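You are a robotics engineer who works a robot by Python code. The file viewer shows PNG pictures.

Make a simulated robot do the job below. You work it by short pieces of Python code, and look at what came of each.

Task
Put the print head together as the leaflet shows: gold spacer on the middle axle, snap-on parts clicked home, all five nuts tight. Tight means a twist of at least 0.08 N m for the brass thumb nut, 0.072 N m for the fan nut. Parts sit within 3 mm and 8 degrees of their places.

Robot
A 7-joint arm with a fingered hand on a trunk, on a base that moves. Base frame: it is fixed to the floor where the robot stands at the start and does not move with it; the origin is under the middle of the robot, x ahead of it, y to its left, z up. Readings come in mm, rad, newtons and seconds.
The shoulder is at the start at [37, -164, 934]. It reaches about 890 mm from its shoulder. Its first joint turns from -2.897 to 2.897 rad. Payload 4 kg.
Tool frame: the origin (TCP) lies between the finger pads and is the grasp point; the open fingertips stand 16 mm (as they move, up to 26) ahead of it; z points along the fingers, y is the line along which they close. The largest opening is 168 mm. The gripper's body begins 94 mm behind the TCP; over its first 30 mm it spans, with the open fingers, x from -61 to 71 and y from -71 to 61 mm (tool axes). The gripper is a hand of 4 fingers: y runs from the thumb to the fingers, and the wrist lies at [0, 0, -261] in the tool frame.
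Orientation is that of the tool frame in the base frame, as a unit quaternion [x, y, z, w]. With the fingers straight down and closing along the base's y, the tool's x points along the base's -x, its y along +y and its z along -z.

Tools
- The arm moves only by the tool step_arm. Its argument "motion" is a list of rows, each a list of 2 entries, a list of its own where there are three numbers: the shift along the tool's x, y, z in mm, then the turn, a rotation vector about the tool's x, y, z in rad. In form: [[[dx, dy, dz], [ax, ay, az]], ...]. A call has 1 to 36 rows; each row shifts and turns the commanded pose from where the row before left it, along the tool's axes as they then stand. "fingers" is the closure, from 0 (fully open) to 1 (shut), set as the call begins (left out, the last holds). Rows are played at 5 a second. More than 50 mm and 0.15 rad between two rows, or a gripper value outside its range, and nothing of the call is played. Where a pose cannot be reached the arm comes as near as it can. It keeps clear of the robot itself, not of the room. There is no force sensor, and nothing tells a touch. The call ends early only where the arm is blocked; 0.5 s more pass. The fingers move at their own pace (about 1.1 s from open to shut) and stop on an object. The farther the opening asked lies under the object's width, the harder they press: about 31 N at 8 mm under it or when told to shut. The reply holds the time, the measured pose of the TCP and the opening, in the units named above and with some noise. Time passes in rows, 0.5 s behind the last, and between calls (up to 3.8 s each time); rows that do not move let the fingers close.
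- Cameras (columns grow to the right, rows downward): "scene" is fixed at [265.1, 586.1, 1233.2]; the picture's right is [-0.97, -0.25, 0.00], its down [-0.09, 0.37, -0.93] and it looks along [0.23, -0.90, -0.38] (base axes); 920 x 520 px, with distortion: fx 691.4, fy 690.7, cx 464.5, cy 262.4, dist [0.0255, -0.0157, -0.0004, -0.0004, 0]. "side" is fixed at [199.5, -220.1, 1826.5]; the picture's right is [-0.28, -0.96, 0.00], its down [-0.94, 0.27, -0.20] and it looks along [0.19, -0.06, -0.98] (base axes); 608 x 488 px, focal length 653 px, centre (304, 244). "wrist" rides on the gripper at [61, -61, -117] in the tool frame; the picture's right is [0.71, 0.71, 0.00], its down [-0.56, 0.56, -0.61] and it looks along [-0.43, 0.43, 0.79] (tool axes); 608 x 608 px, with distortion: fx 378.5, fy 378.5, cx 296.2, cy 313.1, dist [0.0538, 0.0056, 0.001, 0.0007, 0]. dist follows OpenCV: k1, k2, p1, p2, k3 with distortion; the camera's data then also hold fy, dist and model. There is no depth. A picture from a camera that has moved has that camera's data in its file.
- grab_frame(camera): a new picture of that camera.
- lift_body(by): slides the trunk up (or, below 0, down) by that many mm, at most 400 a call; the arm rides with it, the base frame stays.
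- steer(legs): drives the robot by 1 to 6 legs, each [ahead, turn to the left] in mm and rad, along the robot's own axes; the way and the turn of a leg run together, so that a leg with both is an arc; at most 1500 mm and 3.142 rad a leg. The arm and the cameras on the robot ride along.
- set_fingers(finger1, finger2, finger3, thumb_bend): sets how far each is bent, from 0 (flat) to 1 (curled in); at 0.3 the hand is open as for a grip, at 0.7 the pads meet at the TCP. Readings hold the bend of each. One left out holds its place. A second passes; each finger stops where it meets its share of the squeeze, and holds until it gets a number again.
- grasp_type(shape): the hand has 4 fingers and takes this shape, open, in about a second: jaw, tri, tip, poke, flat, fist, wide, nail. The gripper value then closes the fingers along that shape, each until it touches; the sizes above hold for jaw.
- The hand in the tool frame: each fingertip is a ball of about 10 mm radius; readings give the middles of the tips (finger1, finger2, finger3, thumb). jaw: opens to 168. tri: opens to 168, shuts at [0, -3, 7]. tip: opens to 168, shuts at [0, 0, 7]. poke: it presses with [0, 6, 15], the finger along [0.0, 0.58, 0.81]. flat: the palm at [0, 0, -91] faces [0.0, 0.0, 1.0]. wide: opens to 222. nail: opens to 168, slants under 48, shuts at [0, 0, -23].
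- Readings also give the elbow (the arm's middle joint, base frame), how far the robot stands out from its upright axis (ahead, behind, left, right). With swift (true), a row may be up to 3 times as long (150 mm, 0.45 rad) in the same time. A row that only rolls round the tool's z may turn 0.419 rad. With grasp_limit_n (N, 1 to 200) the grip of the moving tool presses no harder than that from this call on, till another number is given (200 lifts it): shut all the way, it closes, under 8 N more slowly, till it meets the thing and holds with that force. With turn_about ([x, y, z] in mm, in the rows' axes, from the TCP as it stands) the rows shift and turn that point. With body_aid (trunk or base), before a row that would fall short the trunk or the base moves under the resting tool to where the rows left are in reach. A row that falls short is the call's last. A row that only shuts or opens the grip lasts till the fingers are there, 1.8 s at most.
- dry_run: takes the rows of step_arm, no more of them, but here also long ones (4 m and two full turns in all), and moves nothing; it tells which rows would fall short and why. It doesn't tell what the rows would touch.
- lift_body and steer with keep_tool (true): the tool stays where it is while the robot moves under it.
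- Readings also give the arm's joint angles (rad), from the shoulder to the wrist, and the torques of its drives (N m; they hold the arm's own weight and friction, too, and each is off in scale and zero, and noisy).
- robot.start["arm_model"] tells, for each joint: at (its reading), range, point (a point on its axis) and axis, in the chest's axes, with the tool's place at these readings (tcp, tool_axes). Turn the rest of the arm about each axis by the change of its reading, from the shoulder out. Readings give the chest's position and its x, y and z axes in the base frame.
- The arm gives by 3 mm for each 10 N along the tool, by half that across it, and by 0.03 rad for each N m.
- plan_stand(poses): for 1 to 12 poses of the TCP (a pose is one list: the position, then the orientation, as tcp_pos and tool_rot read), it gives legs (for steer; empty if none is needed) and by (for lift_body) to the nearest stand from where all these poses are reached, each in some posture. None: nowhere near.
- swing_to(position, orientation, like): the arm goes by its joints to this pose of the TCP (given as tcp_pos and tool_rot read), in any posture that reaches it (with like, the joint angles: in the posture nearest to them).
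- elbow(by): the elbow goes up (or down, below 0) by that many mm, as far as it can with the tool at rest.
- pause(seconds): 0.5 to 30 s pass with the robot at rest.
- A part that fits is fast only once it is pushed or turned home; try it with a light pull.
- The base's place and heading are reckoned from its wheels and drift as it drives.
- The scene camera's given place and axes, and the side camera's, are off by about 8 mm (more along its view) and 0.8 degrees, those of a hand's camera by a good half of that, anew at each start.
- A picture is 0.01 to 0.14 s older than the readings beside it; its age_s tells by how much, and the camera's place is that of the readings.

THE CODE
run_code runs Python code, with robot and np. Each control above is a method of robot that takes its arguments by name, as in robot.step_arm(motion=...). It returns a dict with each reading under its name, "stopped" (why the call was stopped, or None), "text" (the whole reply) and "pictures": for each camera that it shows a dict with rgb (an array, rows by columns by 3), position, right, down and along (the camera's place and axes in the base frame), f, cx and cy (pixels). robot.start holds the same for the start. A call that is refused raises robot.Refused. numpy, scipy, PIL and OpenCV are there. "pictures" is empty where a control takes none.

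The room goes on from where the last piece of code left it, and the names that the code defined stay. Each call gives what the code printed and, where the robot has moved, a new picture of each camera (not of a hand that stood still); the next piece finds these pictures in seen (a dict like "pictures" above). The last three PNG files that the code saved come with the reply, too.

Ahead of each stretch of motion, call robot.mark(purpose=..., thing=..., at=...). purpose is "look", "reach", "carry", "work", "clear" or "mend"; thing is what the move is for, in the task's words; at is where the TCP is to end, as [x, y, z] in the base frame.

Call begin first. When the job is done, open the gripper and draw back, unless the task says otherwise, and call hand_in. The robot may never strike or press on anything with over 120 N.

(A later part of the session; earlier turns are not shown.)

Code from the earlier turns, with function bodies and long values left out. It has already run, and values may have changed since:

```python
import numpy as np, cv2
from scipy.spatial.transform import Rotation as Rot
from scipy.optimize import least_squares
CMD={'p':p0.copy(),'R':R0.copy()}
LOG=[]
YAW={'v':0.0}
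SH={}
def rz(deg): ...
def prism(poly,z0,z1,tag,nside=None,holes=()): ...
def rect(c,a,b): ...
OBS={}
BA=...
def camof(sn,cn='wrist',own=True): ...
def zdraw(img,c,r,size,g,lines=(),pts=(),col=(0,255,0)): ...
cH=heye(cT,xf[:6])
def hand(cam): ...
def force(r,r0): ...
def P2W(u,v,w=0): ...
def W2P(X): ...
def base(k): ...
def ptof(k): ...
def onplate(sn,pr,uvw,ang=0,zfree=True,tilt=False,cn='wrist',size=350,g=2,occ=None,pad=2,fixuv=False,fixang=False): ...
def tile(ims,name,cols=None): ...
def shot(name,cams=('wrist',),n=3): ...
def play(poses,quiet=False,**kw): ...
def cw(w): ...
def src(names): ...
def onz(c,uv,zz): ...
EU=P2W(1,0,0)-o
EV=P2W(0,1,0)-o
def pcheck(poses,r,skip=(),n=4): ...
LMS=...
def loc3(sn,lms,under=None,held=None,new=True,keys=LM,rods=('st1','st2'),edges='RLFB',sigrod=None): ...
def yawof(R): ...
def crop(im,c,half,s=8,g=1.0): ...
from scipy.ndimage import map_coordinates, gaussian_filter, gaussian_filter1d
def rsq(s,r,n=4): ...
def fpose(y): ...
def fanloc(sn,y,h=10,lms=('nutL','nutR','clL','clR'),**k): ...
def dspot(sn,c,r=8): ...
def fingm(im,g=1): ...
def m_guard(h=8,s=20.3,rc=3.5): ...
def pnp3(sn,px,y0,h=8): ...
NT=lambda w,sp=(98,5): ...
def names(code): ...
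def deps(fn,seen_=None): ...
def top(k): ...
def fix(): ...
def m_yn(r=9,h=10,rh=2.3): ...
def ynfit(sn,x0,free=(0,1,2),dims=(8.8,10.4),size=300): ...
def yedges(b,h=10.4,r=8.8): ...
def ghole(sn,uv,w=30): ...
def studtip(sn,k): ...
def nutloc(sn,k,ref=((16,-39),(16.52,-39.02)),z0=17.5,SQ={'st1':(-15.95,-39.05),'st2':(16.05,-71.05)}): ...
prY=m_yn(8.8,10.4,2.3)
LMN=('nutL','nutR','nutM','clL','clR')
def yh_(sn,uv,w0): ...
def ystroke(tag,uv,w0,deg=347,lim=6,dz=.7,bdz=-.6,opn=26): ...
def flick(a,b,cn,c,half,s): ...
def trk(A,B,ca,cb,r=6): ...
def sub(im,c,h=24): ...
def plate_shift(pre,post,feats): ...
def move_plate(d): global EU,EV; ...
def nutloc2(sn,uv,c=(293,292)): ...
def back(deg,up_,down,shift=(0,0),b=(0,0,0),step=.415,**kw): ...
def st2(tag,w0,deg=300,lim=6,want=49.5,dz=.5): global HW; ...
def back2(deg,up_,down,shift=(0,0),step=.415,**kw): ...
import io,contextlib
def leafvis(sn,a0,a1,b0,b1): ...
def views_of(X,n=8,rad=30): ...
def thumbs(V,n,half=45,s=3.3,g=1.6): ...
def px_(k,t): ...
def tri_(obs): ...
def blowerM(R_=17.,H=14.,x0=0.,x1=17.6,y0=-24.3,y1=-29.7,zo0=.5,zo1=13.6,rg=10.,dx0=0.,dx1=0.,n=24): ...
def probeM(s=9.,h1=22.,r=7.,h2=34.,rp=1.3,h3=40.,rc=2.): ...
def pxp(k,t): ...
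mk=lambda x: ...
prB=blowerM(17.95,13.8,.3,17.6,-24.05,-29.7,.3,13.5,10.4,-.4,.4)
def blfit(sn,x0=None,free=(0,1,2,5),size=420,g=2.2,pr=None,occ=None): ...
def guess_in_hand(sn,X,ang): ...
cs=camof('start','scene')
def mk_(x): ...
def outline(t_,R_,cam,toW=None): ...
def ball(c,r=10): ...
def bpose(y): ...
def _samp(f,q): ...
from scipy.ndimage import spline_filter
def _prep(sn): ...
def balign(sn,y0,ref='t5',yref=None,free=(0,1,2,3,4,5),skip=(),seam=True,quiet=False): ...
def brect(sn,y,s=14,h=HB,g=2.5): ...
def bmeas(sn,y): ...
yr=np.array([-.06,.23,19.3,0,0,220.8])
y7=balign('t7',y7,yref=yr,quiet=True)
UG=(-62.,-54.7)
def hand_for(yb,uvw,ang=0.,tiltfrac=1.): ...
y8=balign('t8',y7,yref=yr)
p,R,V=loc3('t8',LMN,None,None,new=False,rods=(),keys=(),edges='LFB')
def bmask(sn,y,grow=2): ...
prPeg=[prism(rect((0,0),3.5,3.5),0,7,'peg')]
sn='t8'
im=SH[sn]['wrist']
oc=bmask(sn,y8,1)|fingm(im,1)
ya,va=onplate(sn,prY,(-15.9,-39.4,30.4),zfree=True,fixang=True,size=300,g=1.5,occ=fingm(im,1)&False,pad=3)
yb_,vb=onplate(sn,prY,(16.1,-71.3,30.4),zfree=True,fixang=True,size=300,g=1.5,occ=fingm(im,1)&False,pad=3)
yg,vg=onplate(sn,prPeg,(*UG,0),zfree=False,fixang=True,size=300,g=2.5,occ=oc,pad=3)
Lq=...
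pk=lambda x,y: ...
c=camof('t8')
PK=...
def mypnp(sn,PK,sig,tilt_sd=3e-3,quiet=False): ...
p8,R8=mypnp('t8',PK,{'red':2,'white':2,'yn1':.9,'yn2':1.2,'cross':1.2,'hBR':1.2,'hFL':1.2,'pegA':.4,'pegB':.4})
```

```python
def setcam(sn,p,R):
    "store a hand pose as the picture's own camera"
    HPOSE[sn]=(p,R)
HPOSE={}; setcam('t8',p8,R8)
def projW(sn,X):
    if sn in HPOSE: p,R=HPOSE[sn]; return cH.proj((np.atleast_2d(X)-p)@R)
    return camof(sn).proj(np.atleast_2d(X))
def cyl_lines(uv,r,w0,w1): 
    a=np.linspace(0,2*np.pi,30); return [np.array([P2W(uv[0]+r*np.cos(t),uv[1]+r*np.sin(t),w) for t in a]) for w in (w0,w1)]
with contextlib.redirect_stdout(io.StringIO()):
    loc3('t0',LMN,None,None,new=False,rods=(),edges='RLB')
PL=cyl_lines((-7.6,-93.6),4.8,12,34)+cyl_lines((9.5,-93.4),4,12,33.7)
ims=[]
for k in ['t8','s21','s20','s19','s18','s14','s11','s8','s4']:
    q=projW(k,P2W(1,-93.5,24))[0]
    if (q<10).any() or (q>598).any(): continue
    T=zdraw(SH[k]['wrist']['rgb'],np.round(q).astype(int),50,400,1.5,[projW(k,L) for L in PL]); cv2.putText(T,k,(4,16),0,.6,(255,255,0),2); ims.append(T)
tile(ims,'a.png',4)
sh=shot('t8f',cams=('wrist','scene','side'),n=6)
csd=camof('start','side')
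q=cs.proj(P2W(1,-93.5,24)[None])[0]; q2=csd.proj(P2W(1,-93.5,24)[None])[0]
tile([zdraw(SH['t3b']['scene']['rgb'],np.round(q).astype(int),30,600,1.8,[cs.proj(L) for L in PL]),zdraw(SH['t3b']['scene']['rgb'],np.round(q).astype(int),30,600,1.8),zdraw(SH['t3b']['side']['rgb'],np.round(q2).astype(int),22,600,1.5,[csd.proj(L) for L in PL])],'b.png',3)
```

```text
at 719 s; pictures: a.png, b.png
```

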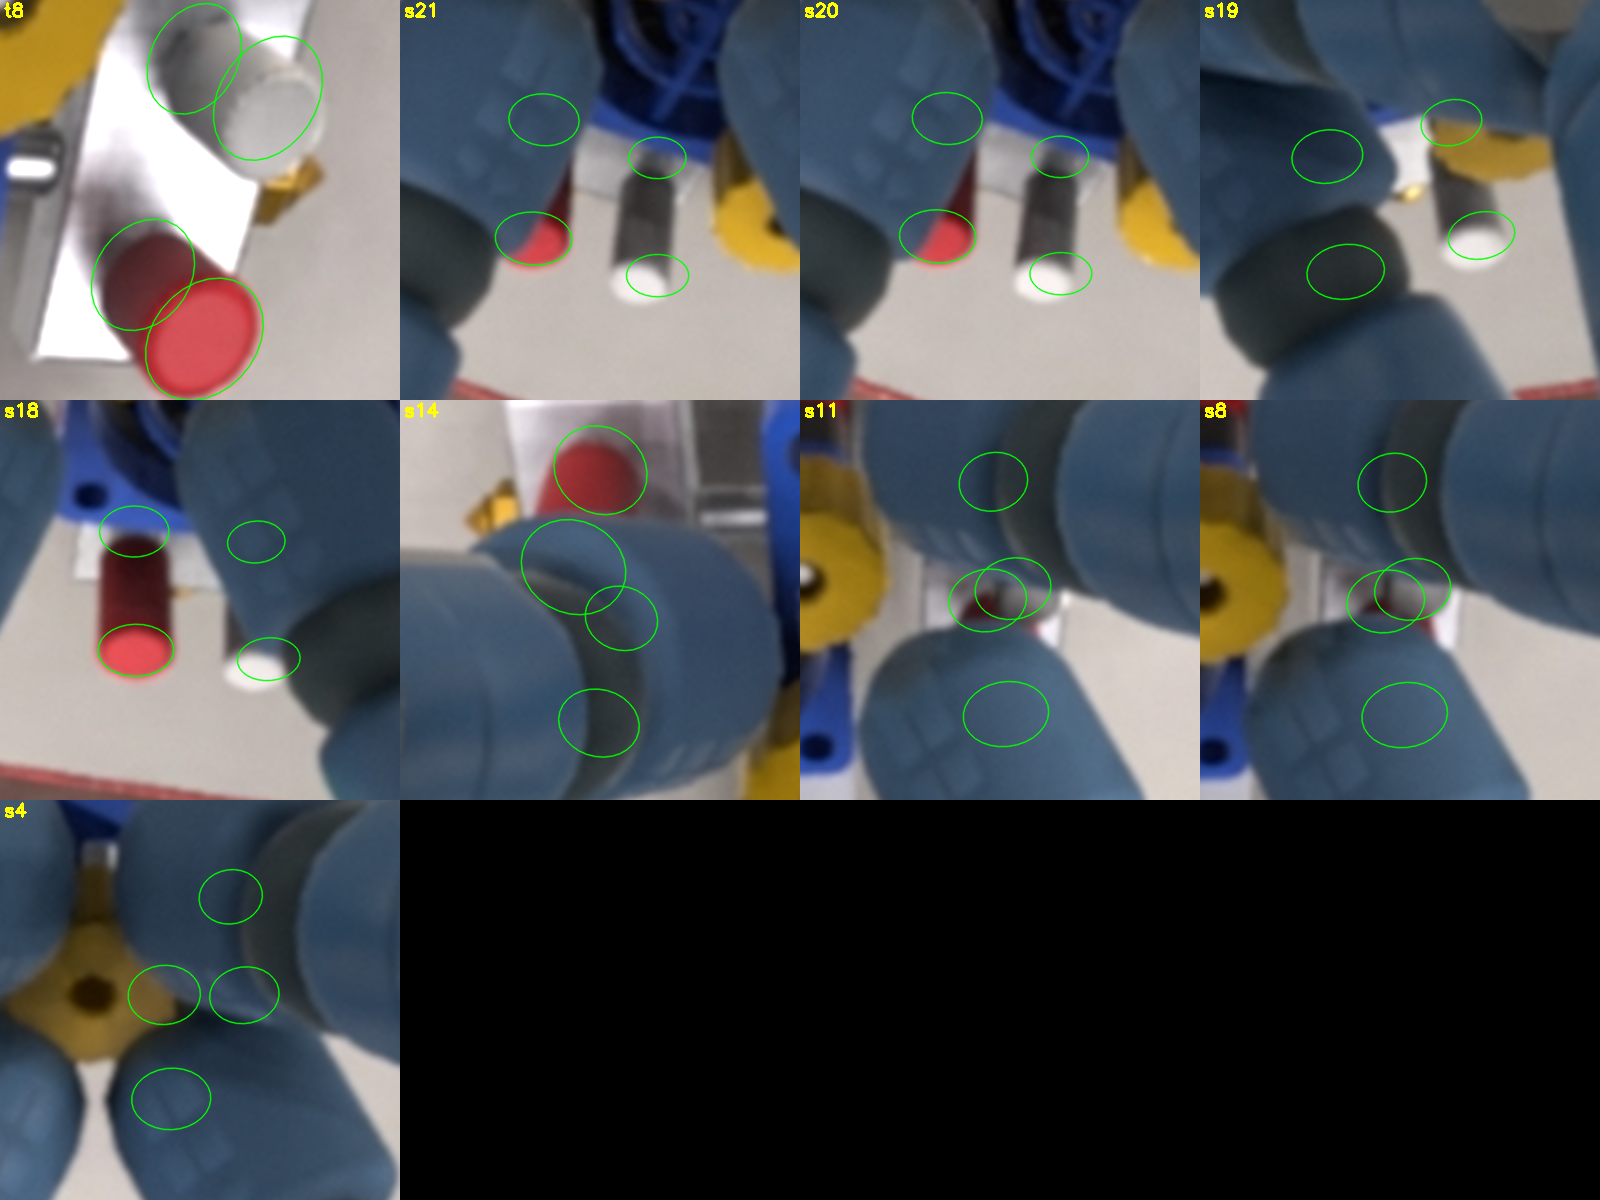

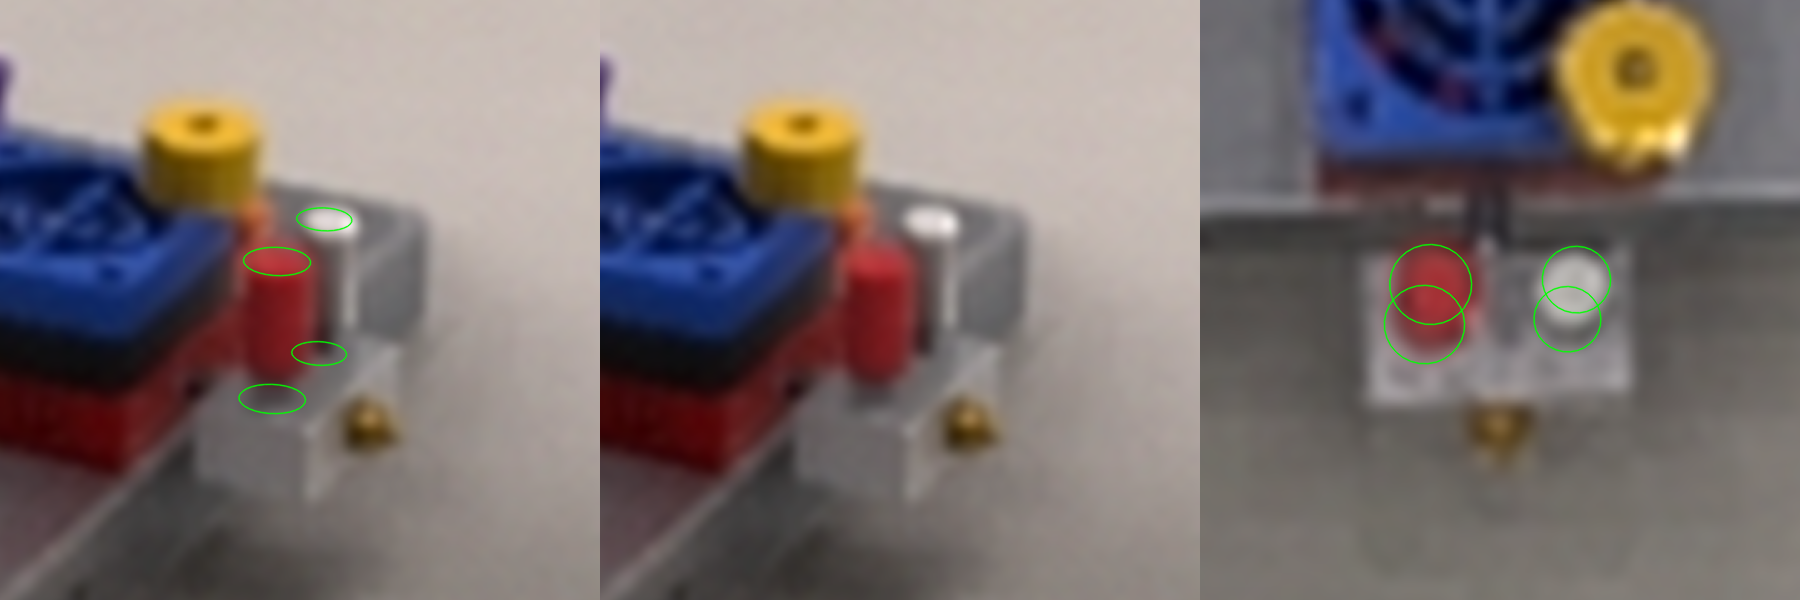

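```python
y8a=balign('t8',y7,ref='t7',yref=y7); y8b=balign('t8',y7,ref='t7',yref=y7,seam=False,skip=('rim105','rim124','rim143','rim162','rim181'))
y8c=balign('t8f',y7,yref=yr)
print(bmeas('t7',y7)); print(bmeas('t8',y8a))
```

```text
t8 aligned [ -0.02   2.8   17.95   1.03  -1.76 220.44] sd [0.07 0.08 0.1  0.19 0.16 0.14] {'grille': 4.0, 'greenj': 1.3, 'greenf': 1.2, 'greenl': 0.8, 'greenr': 1.5, 'rim105': 1.7, 'rim124': 2.2, 'rim143': 2.5, 'rim162': 1.9, 'rim181': 2.6, 'seam': 2.3}
t8 aligned [ -0.09   2.99  18.14   0.69  -1.7  220.57] sd [0.1  0.17 0.21 0.36 0.31 0.18] {'grille': 4.0, 'greenj': 1.2, 'greenf': 1.3, 'greenl': 1.0, 'greenr': 1.4}
t8f aligned [ -0.03   2.86  18.     0.86  -1.72 220.51] sd [0.08 0.09 0.11 0.24 0.21 0.17] {'grille': 4.6, 'greenj': 1.3, 'greenf': 1.1, 'greenl': 0.7, 'greenr': 2.4, 'rim105': 1.6, 'rim124': 3.6, 'rim143': 4.9, 'rim162': 3.2, 'rim181': 3.3, 'seam': 2.8}
{'spokes': (np.int64(14), -0.05), 'junc': (-0.16, -0.07), 'front': (0.1, 0.1), 'ring': array([-0.49,  0.02, -0.  ]), 'rim': array([-0.11,  0.23, -0.45]), 'seam': (0.18, 7.41)}
{'spokes': (np.int64(14), 0.43), 'junc': (0.22, -0.04), 'front': (-0.11, 0.07), 'ring': array([-0.51, -0.04, -0.04]), 'rim': array([ 0.24, -0.03, -0.06]), 'seam': (-0.79, 7.43)}
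at 719 s; pictures: none, as the robot has not moved
```

```python
yB=np.array([-.03,2.85,18.0,.9,-1.73,220.65])
def goal(yb,uvw,hp,ang=0,tiltfrac=1.):
    pT,RT=hand_for(yb,uvw,ang,tiltfrac); return CMD['p']+pT-hp[0],RT@hp[1].T@CMD['R']
def blend(pq,Rq,fr,lat=None):
    pa,Ra=CMD['p'].copy(),CMD['R'].copy(); rv=Rot.from_matrix(Ra.T@Rq).as_rotvec(); lat=fr if lat is None else lat
    return [(pa+np.r_[(pq-pa)[:2]*b,(pq-pa)[2]*a],Ra@Rot.from_rotvec(rv*b).as_matrix()) for a,b in zip(fr,lat)]
pq,Rq=goal(yB,(*UG,10.2),(p8+[0,0,.2],R8)); print((pq-CMD['p']).round(2),np.degrees(Rot.from_matrix(CMD['R'].T@Rq).as_rotvec()).round(2))
ps=blend(pq,Rq,[.15,.42,.7,.9,1],[.35,.7,1,1,1]); tp=np.array(LOG[-1]['r']['fingertips'])
OFF=np.array([2.,3.,-1.3])
print(pcheck(ps,tp,skip=('green','st1','st2')))
robot.mark(purpose='carry',thing='blower',at=[float(v) for v in pq])
r=play(ps); YAW['v']=yawof(CMD['R'])
shot('t9',cams=('wrist',),n=4)
y9=balign('t9',yB,ref='t8',yref=yB)
```

```text
[ -0.4   -0.28 -28.71] [-0.9   1.84 -0.67]
[(5.0, 'yn1M'), (6.1, 'whiteM'), (8.2, 'fanM'), (361.1, 'wall')]
t 720.8 stopped None tcp [ 457.1 -284.2  802.2] d [ 1.3 -0.5 -0.3] w 30.4 bend [0.27, 0.62, 0.27, 0.64] 
   tips [[97.6, -0.3, 5.3], [0.2, 27.1, 5.5], [-97.5, 0.3, 5.0], [0.2, -20.3, 5.7]] tq [0.94, -0.09, -9.34, -4.35, 0.12, -0.07, -0.04]
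t9 aligned [  0.01   2.82  17.95   0.78  -1.64 220.64] sd [0.03 0.04 0.05 0.09 0.06 0.05] {'grille': 1.6, 'greenj': 0.5, 'greenf': 1.1, 'greenl': 0.3, 'greenr': 0.7, 'rim105': 5.8, 'rim124': 2.8, 'rim143': 1.3, 'rim162': 1.2, 'rim181': 0.9, 'seam': 1.1}
at 721 s; pictures: scene, wrist, side
```

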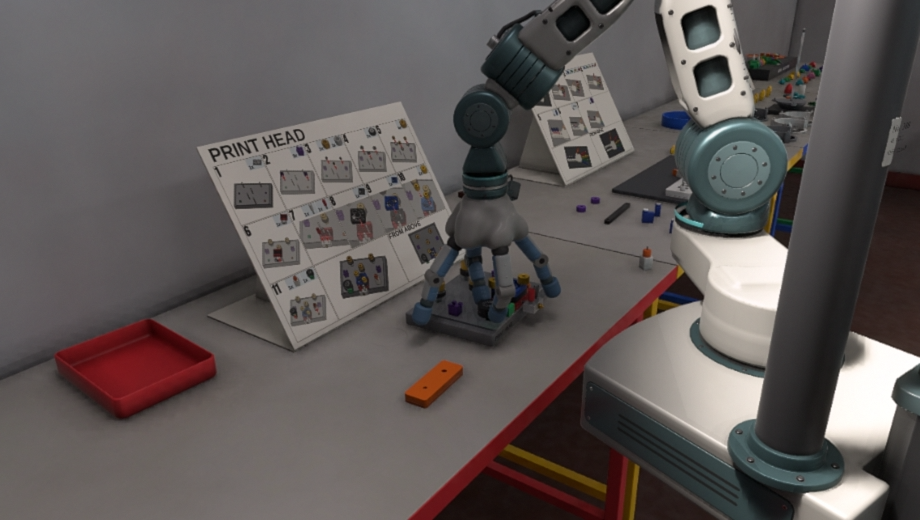

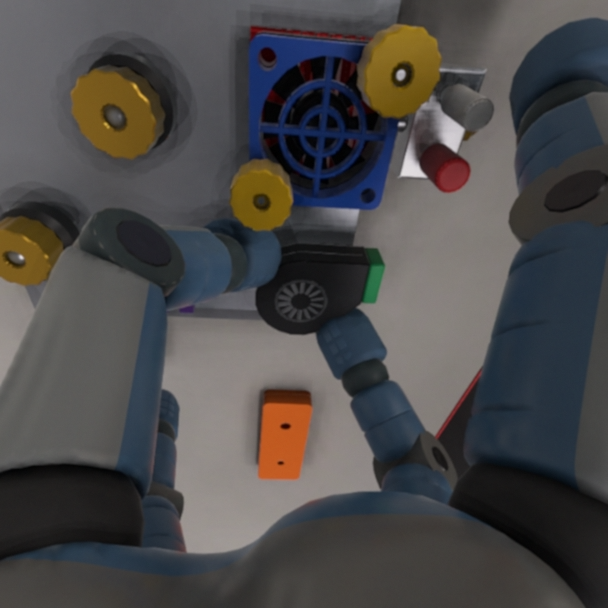

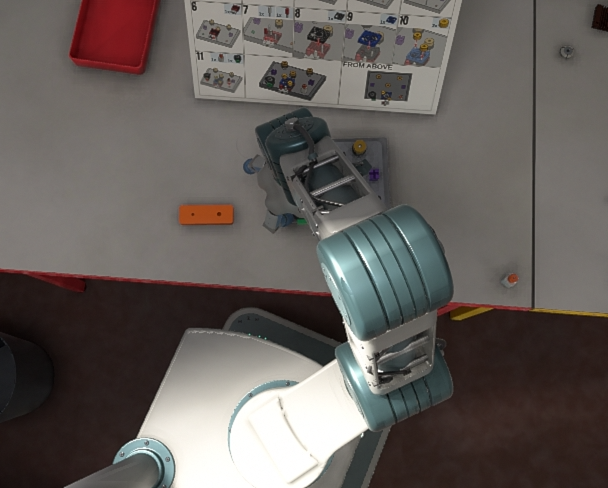

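```python
def _prep3(sn):
    f=cv2.GaussianBlur(SH[sn]['wrist']['f32'],(0,0),.9).astype(float); return np.stack([spline_filter(f[...,c]) for c in range(3)],2)
def disc(c,r0,r1,h,st=.35):
    x,y=np.meshgrid(np.arange(-r1,r1,st),np.arange(-r1,r1,st)); r=np.hypot(x,y); m=(r>=r0)&(r<=r1); return np.c_[x[m]+c[0],y[m]+c[1],np.full(m.sum(),h)]
def boxp(u0,u1,v0,v1,h,st=.35):
    x,y=np.meshgrid(np.arange(u0,u1,st),np.arange(v0,v1,st)); return np.c_[x.ravel(),y.ravel(),np.full(x.size,h)]
def PW(X): return np.array(P2W(0,0,0))+X[:,:1]*np.r_[EU[:2],0]+X[:,1:2]*np.r_[EV[:2],0]+X[:,2:]*np.array([0,0,1.])
YEL=np.array([.5,.5,-1]); BLU=np.array([-.5,-.5,1]); RED=np.array([1,-.5,-.5]); LUM=np.ones(3)/3
def arc(c,r0,r1,h,a0,a1):
    X=disc(c,r0,r1,h); a=(np.degrees(np.arctan2(X[:,1]-c[1],X[:,0]-c[0]))-a0)%360; return X[a<a1-a0]
PATB={'nutM':(arc((0,-.45),8.3,11.5,31,80,230),YEL),'nutMh':(disc((0,-.45),0,4.5,31),YEL),'yn1':(arc((-16,-39),7.3,10.5,40.7,90,280),YEL),'yn1h':(disc((-16,-39),0,3.6,40.7),YEL),
'yn2':(arc((16,-71),7.3,10.5,40.7,170,340),YEL),'yn2h':(disc((16,-71),0,3.6,40.7),YEL),'guard':(disc((0,-55),0,12,30),BLU),'hBR':(disc((16,-39),0,3.8,30),BLU),'hFL':(disc((-16,-71),0,3.8,30),BLU),
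'gL':(boxp(-22.5,-18.8,-72,-55,30),BLU),'gB':(boxp(-2,17,-36.5,-32.5,30),BLU),'red':(arc((-7.3,-93.8),3,6.3,34,150,330),RED),'edgeF':(boxp(-52,-44,-79.5,-74.5,0),LUM),'nutLh':(disc((-45,39.7),0,4.5,31),YEL)}
def palign(sn,ref,PAT,guess=None,skip=(),quiet=False):
    pr_,Rr=HPOSE[ref]; A=_prep3(ref); B=_prep3(sn)
    if guess is None:
        ca,cb=SH[ref]['log']['cmd'],SH[sn]['log']['cmd']; guess=(pr_+cb[0]-ca[0],Rr@ca[1].T@cb[1])
    sets=[]
    for k,(X,ch) in PAT.items():
        if k in skip: continue
        X=PW(X); q=cH.proj((X-guess[0])@guess[1]); qa=cH.proj((X-pr_)@Rr)
        if min(q.min(),qa.min())<5 or max(q.max(),qa.max())>602: continue
        a=_samp(A,qa)@ch; sets.append((k,X,ch,np.linalg.qr(np.c_[a,np.ones(len(a))])[0]))
    def pose(x): return guess[0]+x[:3],Rot.from_rotvec(x[3:]*1e-3).as_matrix()@guess[1]
    def res(x,Bi,each=False):
        p,R=pose(x); out=[]
        for k,X,ch,Q in sets:
            b=_samp(Bi,cH.proj((X-p)@R))@ch; b=b-b.mean(); out.append((b-Q@(Q.T@b))/np.sqrt((b**2).mean()+4)*np.sqrt(300/max(len(b),300))*10)
        return out if each else np.r_[np.concatenate(out),x[3:]*3/3.]
    x=np.zeros(6)
    for s_ in (2.5,0):
        Bi=B if not s_ else np.stack([gaussian_filter(B[...,c],s_) for c in range(3)],2)
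        o=least_squares(lambda x:res(x,Bi),x,loss='soft_l1',f_scale=3.,x_scale=[.1,.1,.1,1,1,1],max_nfev=25); x=o.x
    p,R=pose(x); HPOSE[sn]=(p,R); info={}
    for k,X,ch,Q in sets:
        q=cH.proj((X-p)@R)
        def g(d): b=_samp(B,q+d)@ch; b=b-b.mean(); return np.r_[(b-Q@(Q.T@b))/np.sqrt((b**2).mean()+4),d*.3]
        info[k]=least_squares(g,np.zeros(2),max_nfev=10).x.round(1).tolist()
    if not quiet: print(sn,'hand',W2P(p).round(2),'off',(p-SH[sn]['log']['cmd'][0]).round(2),'rot',x[3:].round(1),info)
    return p,R
def part_on_plate(y,hp):
    t_,R_=bpose(y); X=hp[0]+hp[1]@t_; Rp=rz(BA['pl'][2]-90).T@hp[1]@R_; return W2P(X).round(2),np.degrees(Rot.from_matrix(Rp).as_rotvec()).round(2)
hp=palign('t9','t8',PATB); print(part_on_plate(y9,hp),UG)
```

```text
t9 hand [-59.89 -52.12  27.67] off [ 2.57  2.66 -1.82] rot [ 0.7 -1.1  4.4] {'nutM': [0.1, 0.2], 'nutMh': [0.1, -0.1], 'yn1': [0.1, -0.0], 'yn1h': [0.2, 0.2], 'yn2': [0.1, -0.6], 'yn2h': [-0.0, -0.0], 'guard': [-0.5, -0.4], 'hBR': [-0.1, 0.0], 'hFL': [0.1, 0.2], 'gL': [-3.7, -0.0], 'gB': [0.1, 0.0], 'red': [-0.0, 0.5], 'edgeF': [2.1, -7.0]}
(array([-61.51, -54.83,   9.77]), array([-0.11,  0.08,  0.24])) (-62.0, -54.7)
at 721 s; pictures: none, as the robot has not moved
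```

```python
for k in ('gL','edgeF'): PATB.pop(k)
hp=palign('t9','t8',PATB); print(part_on_plate(y9,hp),UG)
PATB['edgeF2']=(boxp(24,40,-79.5,-74.5,0),LUM)
hp2=palign('t9','t8',PATB); print(part_on_plate(y9,hp2),UG)
q=projW('t9',np.array([P2W(u_,-77,0) for u_ in (-50,-25,25,40)])); q8=projW('t8',np.array([P2W(u_,-77,0) for u_ in (-50,-25,25,40)]))
tile([zdraw(SH['t9']['wrist']['rgb'],np.array([370,130]),130,700,1.6,[q]),zdraw(SH['t8']['wrist']['rgb'],np.array([370,130]),130,700,1.6,[q8])],'a.png',2)
```

```text
t9 hand [-59.86 -52.12  27.34] off [ 2.56  2.63 -2.14] rot [-4.8 -0.3  4.5] {'nutM': [0.1, 0.1], 'nutMh': [0.1, -0.1], 'yn1': [0.2, -0.1], 'yn1h': [0.2, 0.2], 'yn2': [0.1, -0.4], 'yn2h': [0.0, 0.2], 'guard': [-0.5, -0.4], 'hBR': [-0.1, 0.0], 'hFL': [0.1, 0.1], 'gB': [0.1, 0.0], 'red': [-0.1, 0.4]}
(array([-61.38, -54.82,   9.43]), array([-0.07, -0.24,  0.25])) (-62.0, -54.7)
t9 hand [-59.86 -52.12  27.34] off [ 2.56  2.63 -2.14] rot [-4.8 -0.3  4.5] {'nutM': [0.1, 0.1], 'nutMh': [0.1, -0.1], 'yn1': [0.2, -0.1], 'yn1h': [0.2, 0.2], 'yn2': [0.1, -0.4], 'yn2h': [0.0, 0.2], 'guard': [-0.5, -0.4], 'hBR': [-0.1, 0.0], 'hFL': [0.1, 0.1], 'gB': [0.1, 0.0], 'red': [-0.1, 0.4]}
(array([-61.38, -54.82,   9.43]), array([-0.07, -0.24,  0.25])) (-62.0, -54.7)
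at 721 s; pictures: a.png
```

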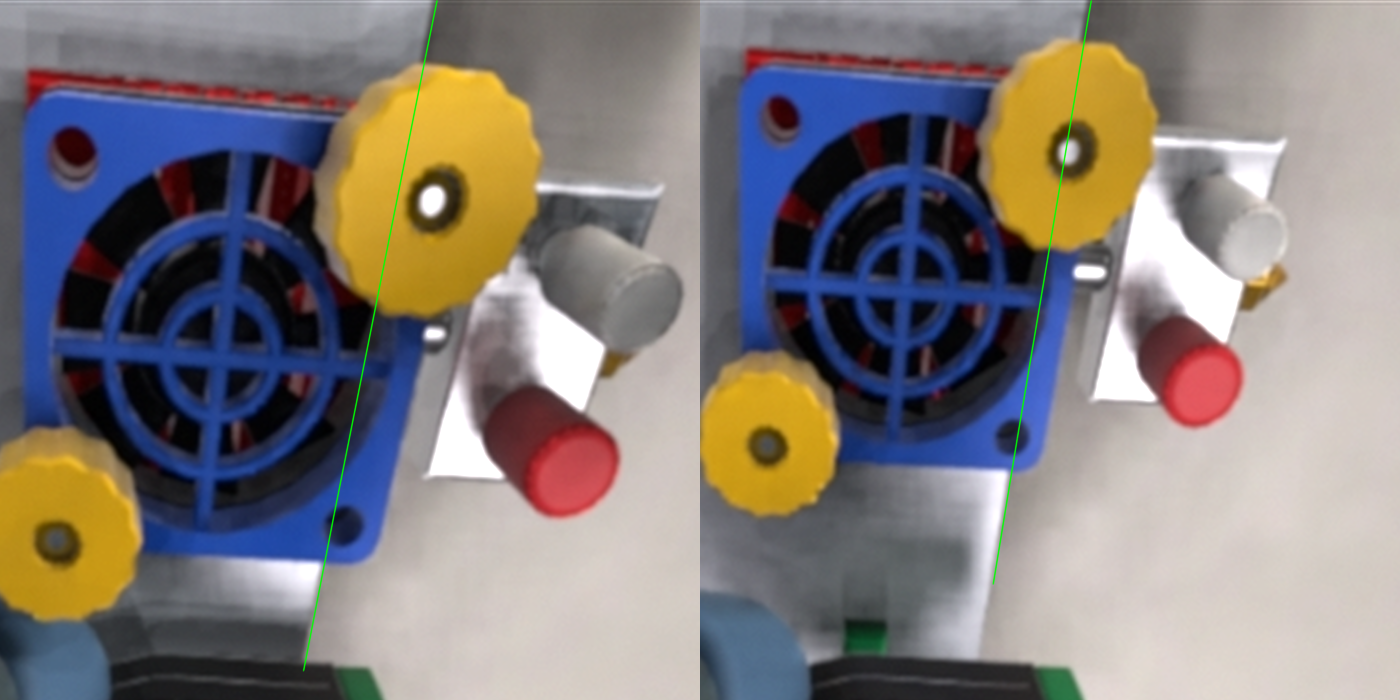

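```python
PATB.pop('edgeF2')
E3=lambda u,v,w:u*np.r_[EU[:2],0]+v*np.r_[EV[:2],0]+np.array([0,0,w])
pq=CMD['p']+E3(-.65,.1,-1.7)
r=play([(pq,CMD['R'])]); r9=r
def look(sn,ref='t8'):
    shot(sn,cams=('wrist',),n=3); y=balign(sn,yB,ref='t8',yref=yB,quiet=True,skip=('rim105',)); hp=palign(sn,ref,PATB,quiet=True)
    print(sn,'in hand',y.round(2),'hand',W2P(hp[0]).round(2),'cmd',W2P(CMD['p']).round(2),'part',part_on_plate(y,hp)); return y,hp
y10,hp=look('t10')
```

```text
t 721.3 stopped None tcp [ 458.2 -282.5  801.1] d [2.1 0.6 0.3] w 30.4 bend [0.27, 0.62, 0.27, 0.64] 
   tips [[97.6, -0.3, 5.3], [0.2, 27.1, 5.5], [-97.5, 0.3, 5.0], [0.2, -20.3, 5.7]] tq [0.51, 0.26, -9.05, -4.75, 0.09, 0.0, -0.02]
t10 in hand [  0.02   2.82  17.94   0.76  -1.63 220.63] hand [-61.36 -51.65  26.11] cmd [-57.32 -53.81  27.79] part (array([-62.85, -54.37,   8.21]), array([-0.18, -0.3 ,  0.27]))
at 721 s; pictures: scene, wrist, side
```

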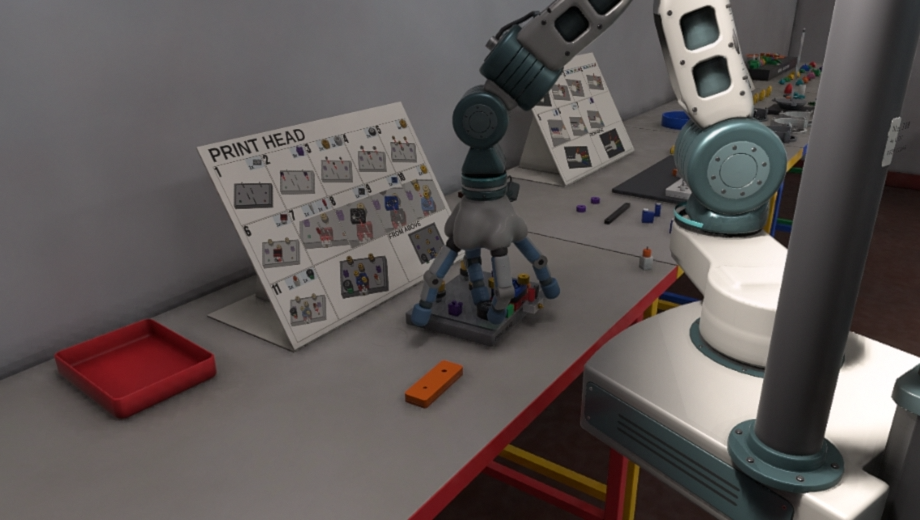

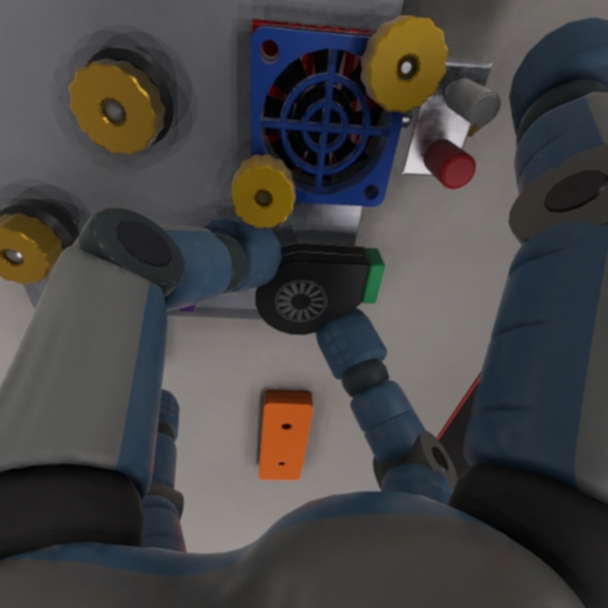

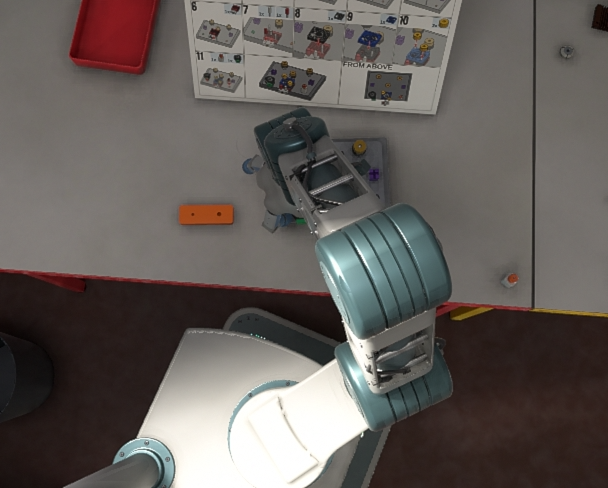

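```python
pq=CMD['p']+E3(.6,-.25,-.6)
r=play([(pq,CMD['R'])])
y11,hp=look('t11')
```

```text
t 721.7 stopped None tcp [ 457.1 -282.7  800.4] d [1.4 1.  0.2] w 29.5 bend [0.27, 0.62, 0.27, 0.64] 
   tips [[97.6, -0.3, 5.3], [0.0, 26.1, 6.1], [-97.5, 0.3, 5.0], [0.2, -22.2, 7.3]] tq [0.91, -0.29, -9.09, -4.32, 0.05, -0.13, -0.02]
t11 in hand [  0.03   2.31  18.13  -0.44  -1.7  220.45] hand [-60.76 -52.48  25.17] cmd [-56.72 -54.06  27.19] part (array([-61.91, -54.82,   7.08]), array([-0.99,  0.57,  0.02]))
at 722 s; pictures: scene, wrist, side
```

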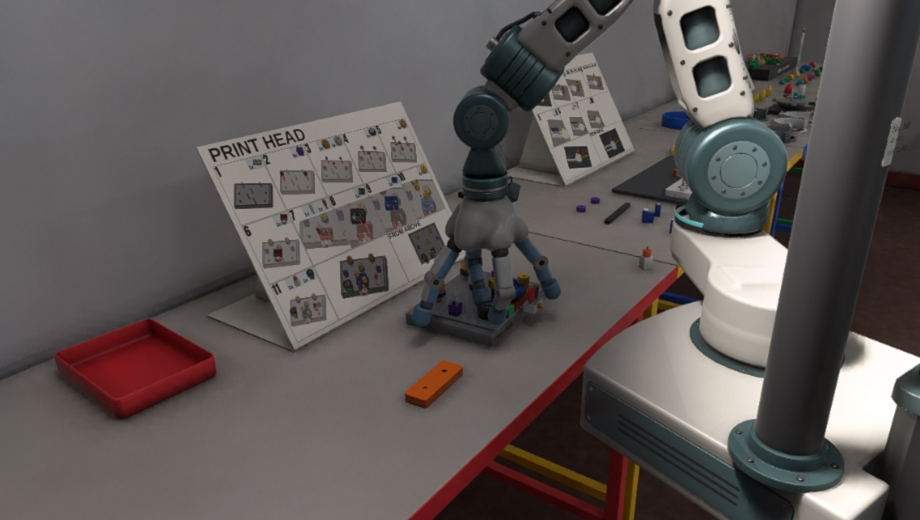

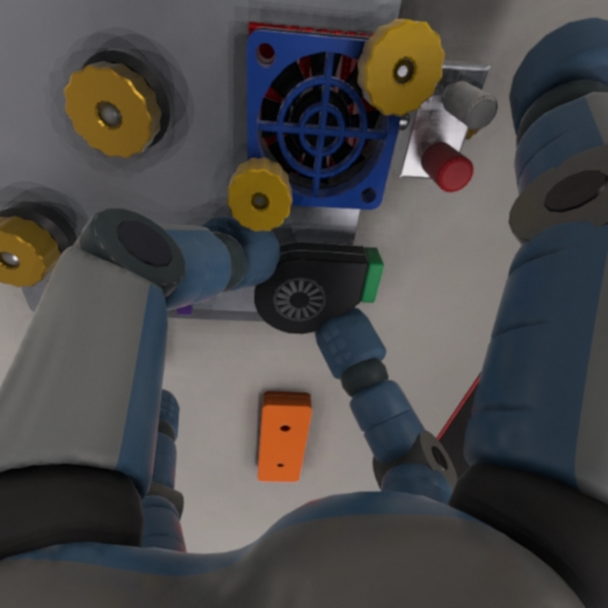

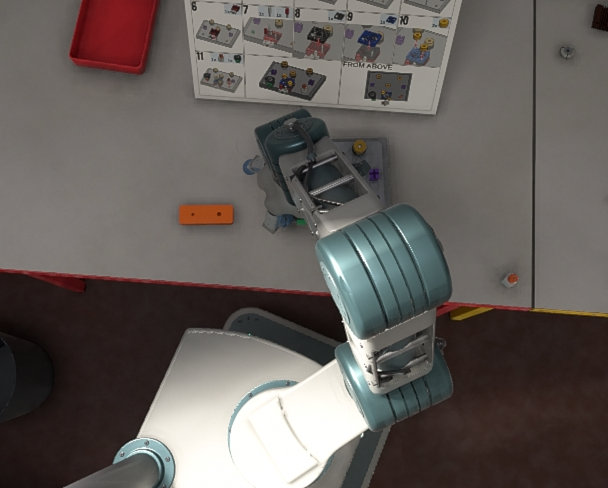

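```python
r0=LOG[-1]['r']; pa=CMD['p'].copy()
robot.mark(purpose='work',thing='blower',at=[float(v) for v in pa+[0,0,-3.5]])
r=play([(pa+[0,0,-1.5],CMD['R']),(pa+[0,0,-3.5],CMD['R'])]); print(force(r,r0).round(1))
y12,hp=look('t12')
```

```text
t 722.5 stopped None tcp [ 456.6 -282.8  797.5] d [0.9 0.9 0.8] w 29.7 bend [0.27, 0.63, 0.27, 0.64] 
   tips [[97.6, -0.3, 5.3], [0.4, 24.8, 5.9], [-97.5, 0.3, 5.0], [-0.3, -22.9, 6.1]] tq [1.01, 0.57, -8.96, -4.42, 0.34, -0.08, -0.05]
[-0.7  1.4  0.8]
t12 in hand [ -0.11   1.99  17.92  -2.19  -2.51 220.43] hand [-61.06 -52.58  21.49] cmd [-56.72 -54.06  23.69] part (array([-62.13, -54.6 ,   3.61]), array([-1.88,  2.37, -0.01]))
at 723 s; pictures: scene, wrist, side
```

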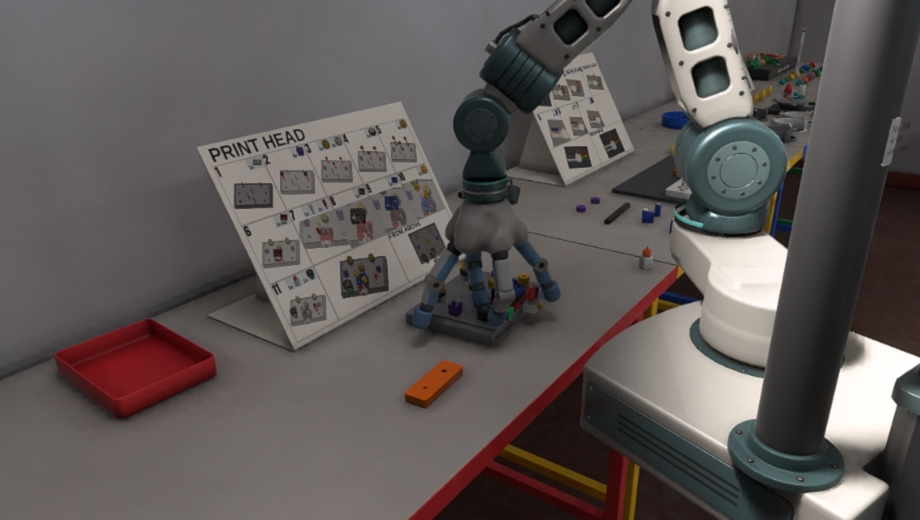

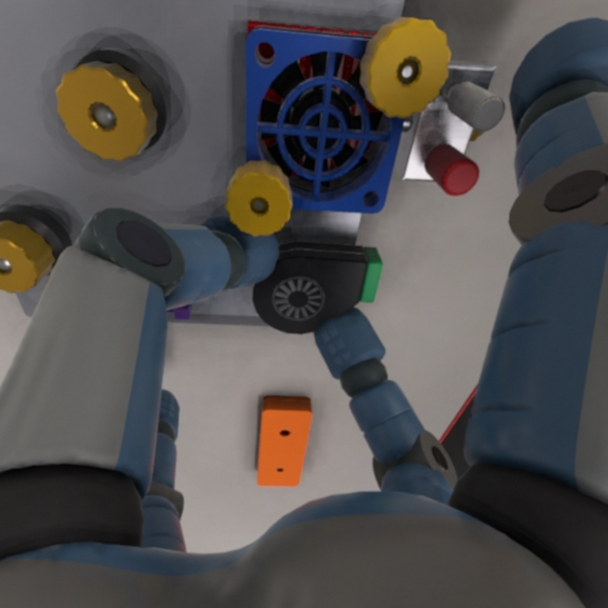

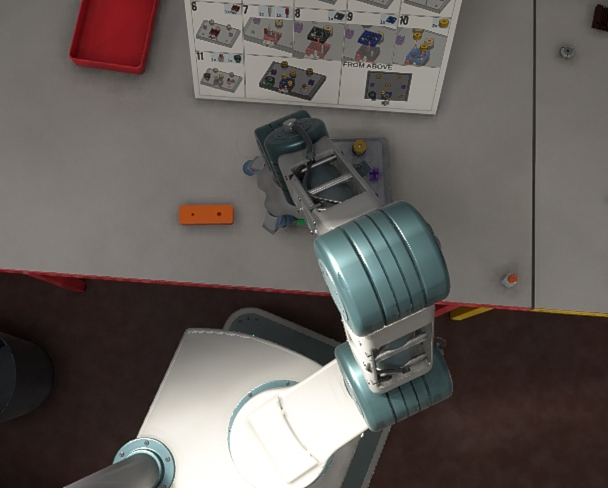

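```python
pa=CMD['p'].copy(); Ra=CMD['R'].copy(); sft=E3(-.4,-.35,0)
robot.mark(purpose='work',thing='blower',at=[float(v) for v in pa+[0,0,-3.6]])
r=play([(pa+sft+[0,0,-d],Ra) for d in (2,4.5,7,9.5,11.5)]); print(force(r,r0).round(1))
y13,hp=look('t13')
```

```text
t 723.9 stopped None tcp [ 458.6 -282.9  791.6] d [3.1 0.3 6.4] w 31.6 bend [0.27, 0.62, 0.27, 0.64] 
   tips [[97.6, -0.3, 5.3], [-0.4, 27.2, 6.2], [-97.5, 0.3, 5.0], [0.1, -21.7, 6.2]] tq [0.83, 0.32, -3.59, -0.97, -0.29, -0.03, -0.07]
[-0.3  0.3 18.5]
t13 in hand [ -0.05   3.3   17.62  -0.24  -2.04 220.58] hand [-61.   -51.65   6.06] cmd [-57.12 -54.41  12.19] part (array([-62.45, -55.67, -11.35]), array([-4.02, -0.92, -1.04]))
at 724 s; pictures: scene, wrist, side
```

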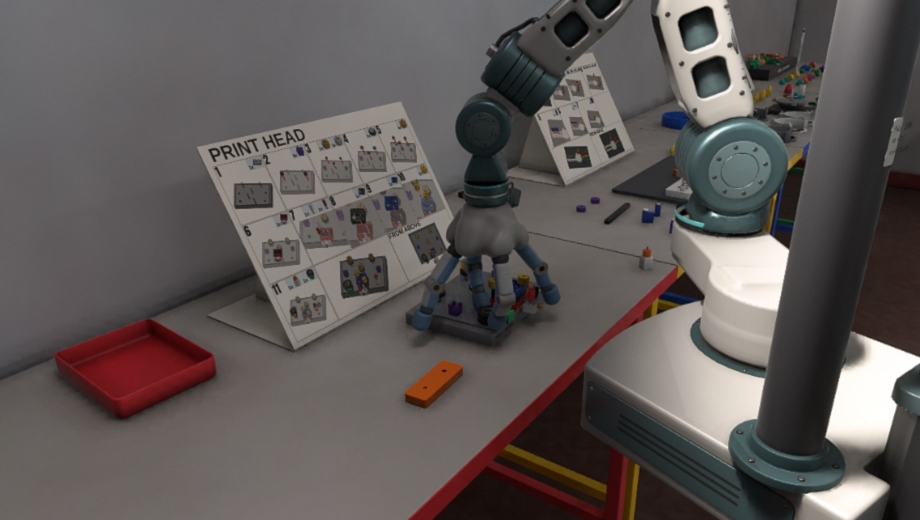

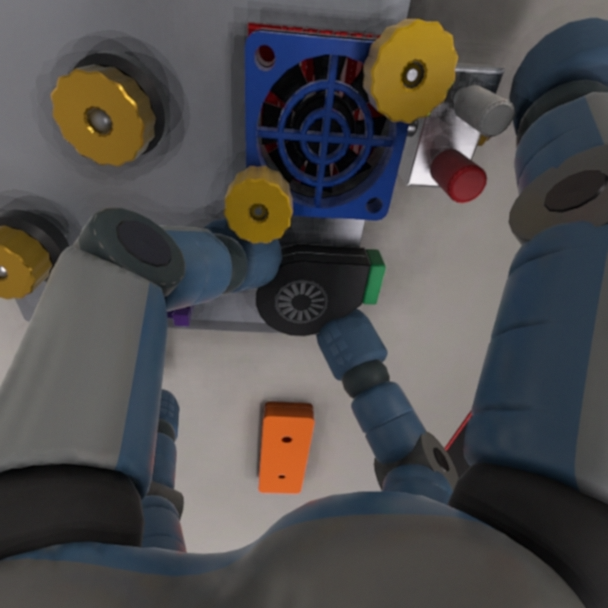

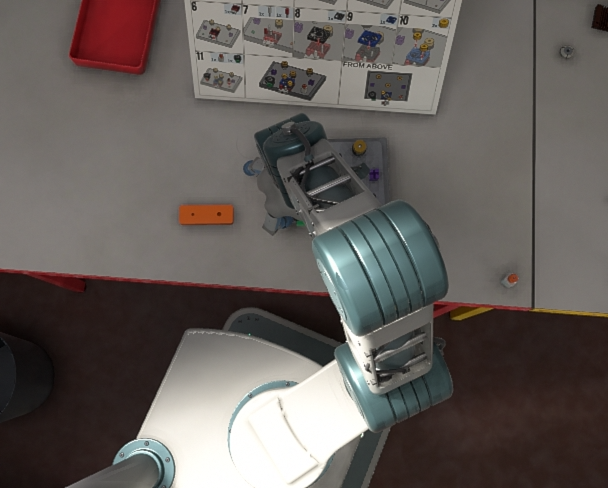

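```python
def rguess(sn,ref):
    a,b=SH[ref]['log']['r'],SH[sn]['log']['r']; p,R=HPOSE[ref]
    return p+np.array(b['tcp_pos'])-np.array(a['tcp_pos']),R@SH[ref]['log']['cmd'][1].T@SH[sn]['log']['cmd'][1]
def look(sn,prev,new=True,y0=None):
    if new: shot(sn,cams=('wrist',),n=3)
    y=balign(sn,yB if y0 is None else y0,ref='t8',yref=yB,quiet=True,skip=('rim105',)); hp=palign(sn,'t8',PATB,guess=rguess(sn,prev))
    print(sn,'in hand',y.round(2),'hand',W2P(hp[0]).round(2),'cmd',W2P(CMD['p']).round(2),'part',part_on_plate(y,hp)); return y,hp
y13,hp=look('t13','t12',new=False)
```

```text
t13 hand [-60.76 -52.16  17.22] off [3.11 2.94 5.03] rot [ -7.4 -11.5  -1.5] {'nutM': [0.1, 0.3], 'nutMh': [-0.0, 0.0], 'yn1': [0.3, -0.2], 'yn1h': [0.2, 0.1], 'yn2': [0.4, -0.3], 'yn2h': [-0.2, 0.1], 'guard': [-0.6, -0.6], 'hBR': [-0.1, -0.0], 'hFL': [0.3, 0.1], 'gB': [0.1, -0.7], 'red': [-0.4, 0.8]}
t13 in hand [ -0.05   3.3   17.62  -0.24  -2.04 220.58] hand [-60.76 -52.16  17.22] cmd [-57.12 -54.41  12.19] part (array([-62.58, -54.98,  -0.4 ]), array([0.04, 0.5 , 0.1 ]))
at 724 s; pictures: none, as the robot has not moved
```

```python
pa=CMD['p'].copy(); Ra=CMD['R'].copy()
r=play([(pa+[0,0,-3],Ra)]); print(force(r,r0).round(1))
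r=play([(pa+[0,0,d],Ra) for d in (2,7,9.5,10.8)]); print(force(r,r0).round(1))
y14,hp=look('t14','t13')
```

```text
t 724.4 stopped None tcp [ 458.7 -283.1  791.3] d [3.2 0.1 9.1] w 32.7 bend [0.27, 0.62, 0.27, 0.64] 
   tips [[97.6, -0.3, 5.3], [-0.4, 27.2, 6.2], [-97.5, 0.3, 5.0], [0.1, -21.7, 6.2]] tq [0.16, 0.06, -1.38, -0.57, -0.33, -0.83, -0.06]
[-3.3 -0.6 28.1]
t 725.6 stopped None tcp [ 458.7 -283.4  796.1] d [ 3.2 -0.2  0.1] w 32.0 bend [0.27, 0.62, 0.27, 0.64] 
   tips [[97.6, -0.3, 5.3], [-0.4, 27.2, 6.2], [-97.5, 0.3, 5.0], [0.1, -21.7, 6.2]] tq [0.75, -0.33, -9.09, -4.56, 0.2, 0.04, 0.0]
[-0.2 -0.1 -0.2]
t14 hand [-60.58 -51.75  20.94] off [ 3.46  2.66 -2.05] rot [ 5.3 10.1  1.2] {'nutM': [0.1, 0.2], 'nutMh': [-0.0, -0.1], 'yn1': [0.3, 0.0], 'yn1h': [0.3, 0.2], 'yn2': [0.3, -0.2], 'yn2h': [-0.2, 0.2], 'guard': [-0.6, -0.6], 'hBR': [-0.2, -0.1], 'hFL': [0.2, 0.1], 'gB': [0.1, -0.2], 'red': [-0.3, 0.4]}
t14 in hand [  0.06   3.28  17.53   1.53  -1.9  220.42] hand [-60.58 -51.75  20.94] cmd [-57.12 -54.41  22.99] part (array([-62.33, -54.82,   3.46]), array([ 0.66, -0.61,  0.04]))
at 726 s; pictures: scene, wrist, side
```

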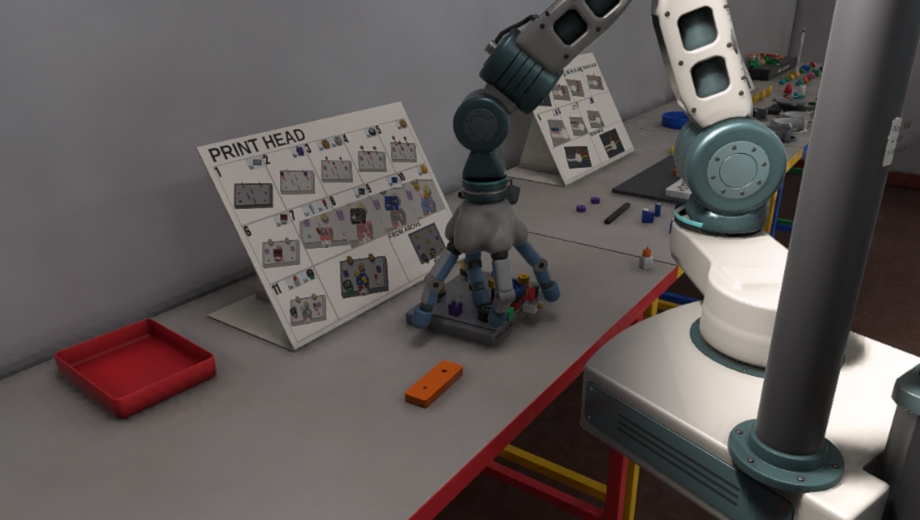

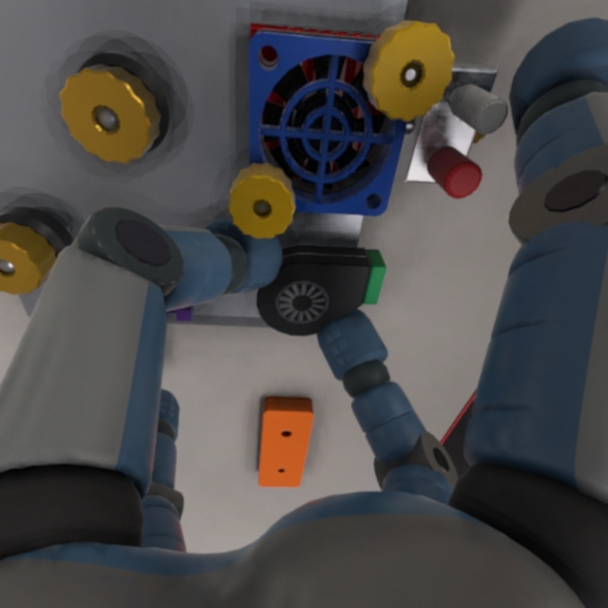

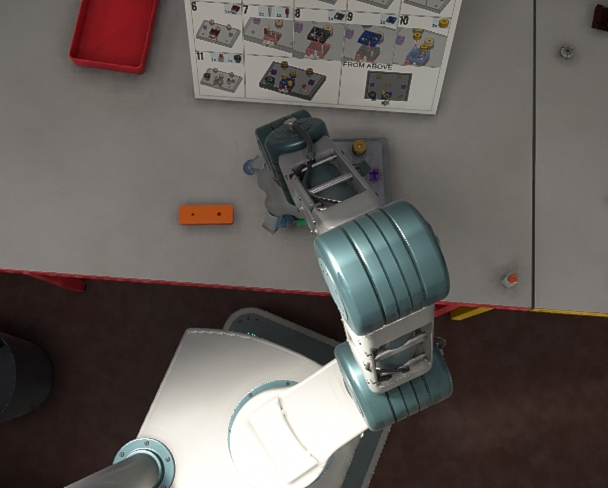

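```python
pa=CMD['p'].copy(); Ra=CMD['R'].copy()
robot.mark(purpose='mend',thing='blower',at=[float(v) for v in pa+[0,0,-1.1]])
r=play([(pa+[0,0,-1.1],Ra)]*2,fingers=cw(41)); print(force(r,r0).round(1))
y15,hp=look('t15','t14',y0=yB+[0,0,1.5,0,0,0])
```

```text
t 726.4 stopped None tcp [ 457.8 -283.2  794.7] d [ 2.3 -0.  -0.2] w 38.5 bend [0.27, 0.6, 0.27, 0.62] 
   tips [[97.6, -0.3, 5.3], [0.4, 31.2, 7.8], [-97.5, 0.3, 5.0], [0.9, -24.4, 5.9]] tq [0.59, -0.14, -9.42, -4.43, 0.07, -0.01, -0.02]
[ 0.1 -0.2 -1.1]
t15 hand [-60.51 -51.61  19.73] off [ 3.59  2.56 -2.16] rot [1.6 0.6 0. ] {'nutM': [0.0, 0.2], 'nutMh': [0.1, -0.0], 'yn1': [0.5, 0.1], 'yn1h': [0.2, 0.0], 'yn2': [0.3, -0.3], 'yn2h': [-0.1, 0.4], 'guard': [-0.7, -0.6], 'hBR': [-0.2, -0.1], 'hFL': [0.3, 0.1], 'gB': [0.0, -0.4], 'red': [-0.3, 0.6]}
t15 in hand [ -0.32   3.57  19.08   0.46  -2.3  220.29] hand [-60.51 -51.61  19.73] cmd [-57.12 -54.41  21.89] part (array([-62.74, -54.71,   0.69]), array([ 0.05,  0.47, -0.11]))
at 726 s; pictures: scene, wrist, side
```

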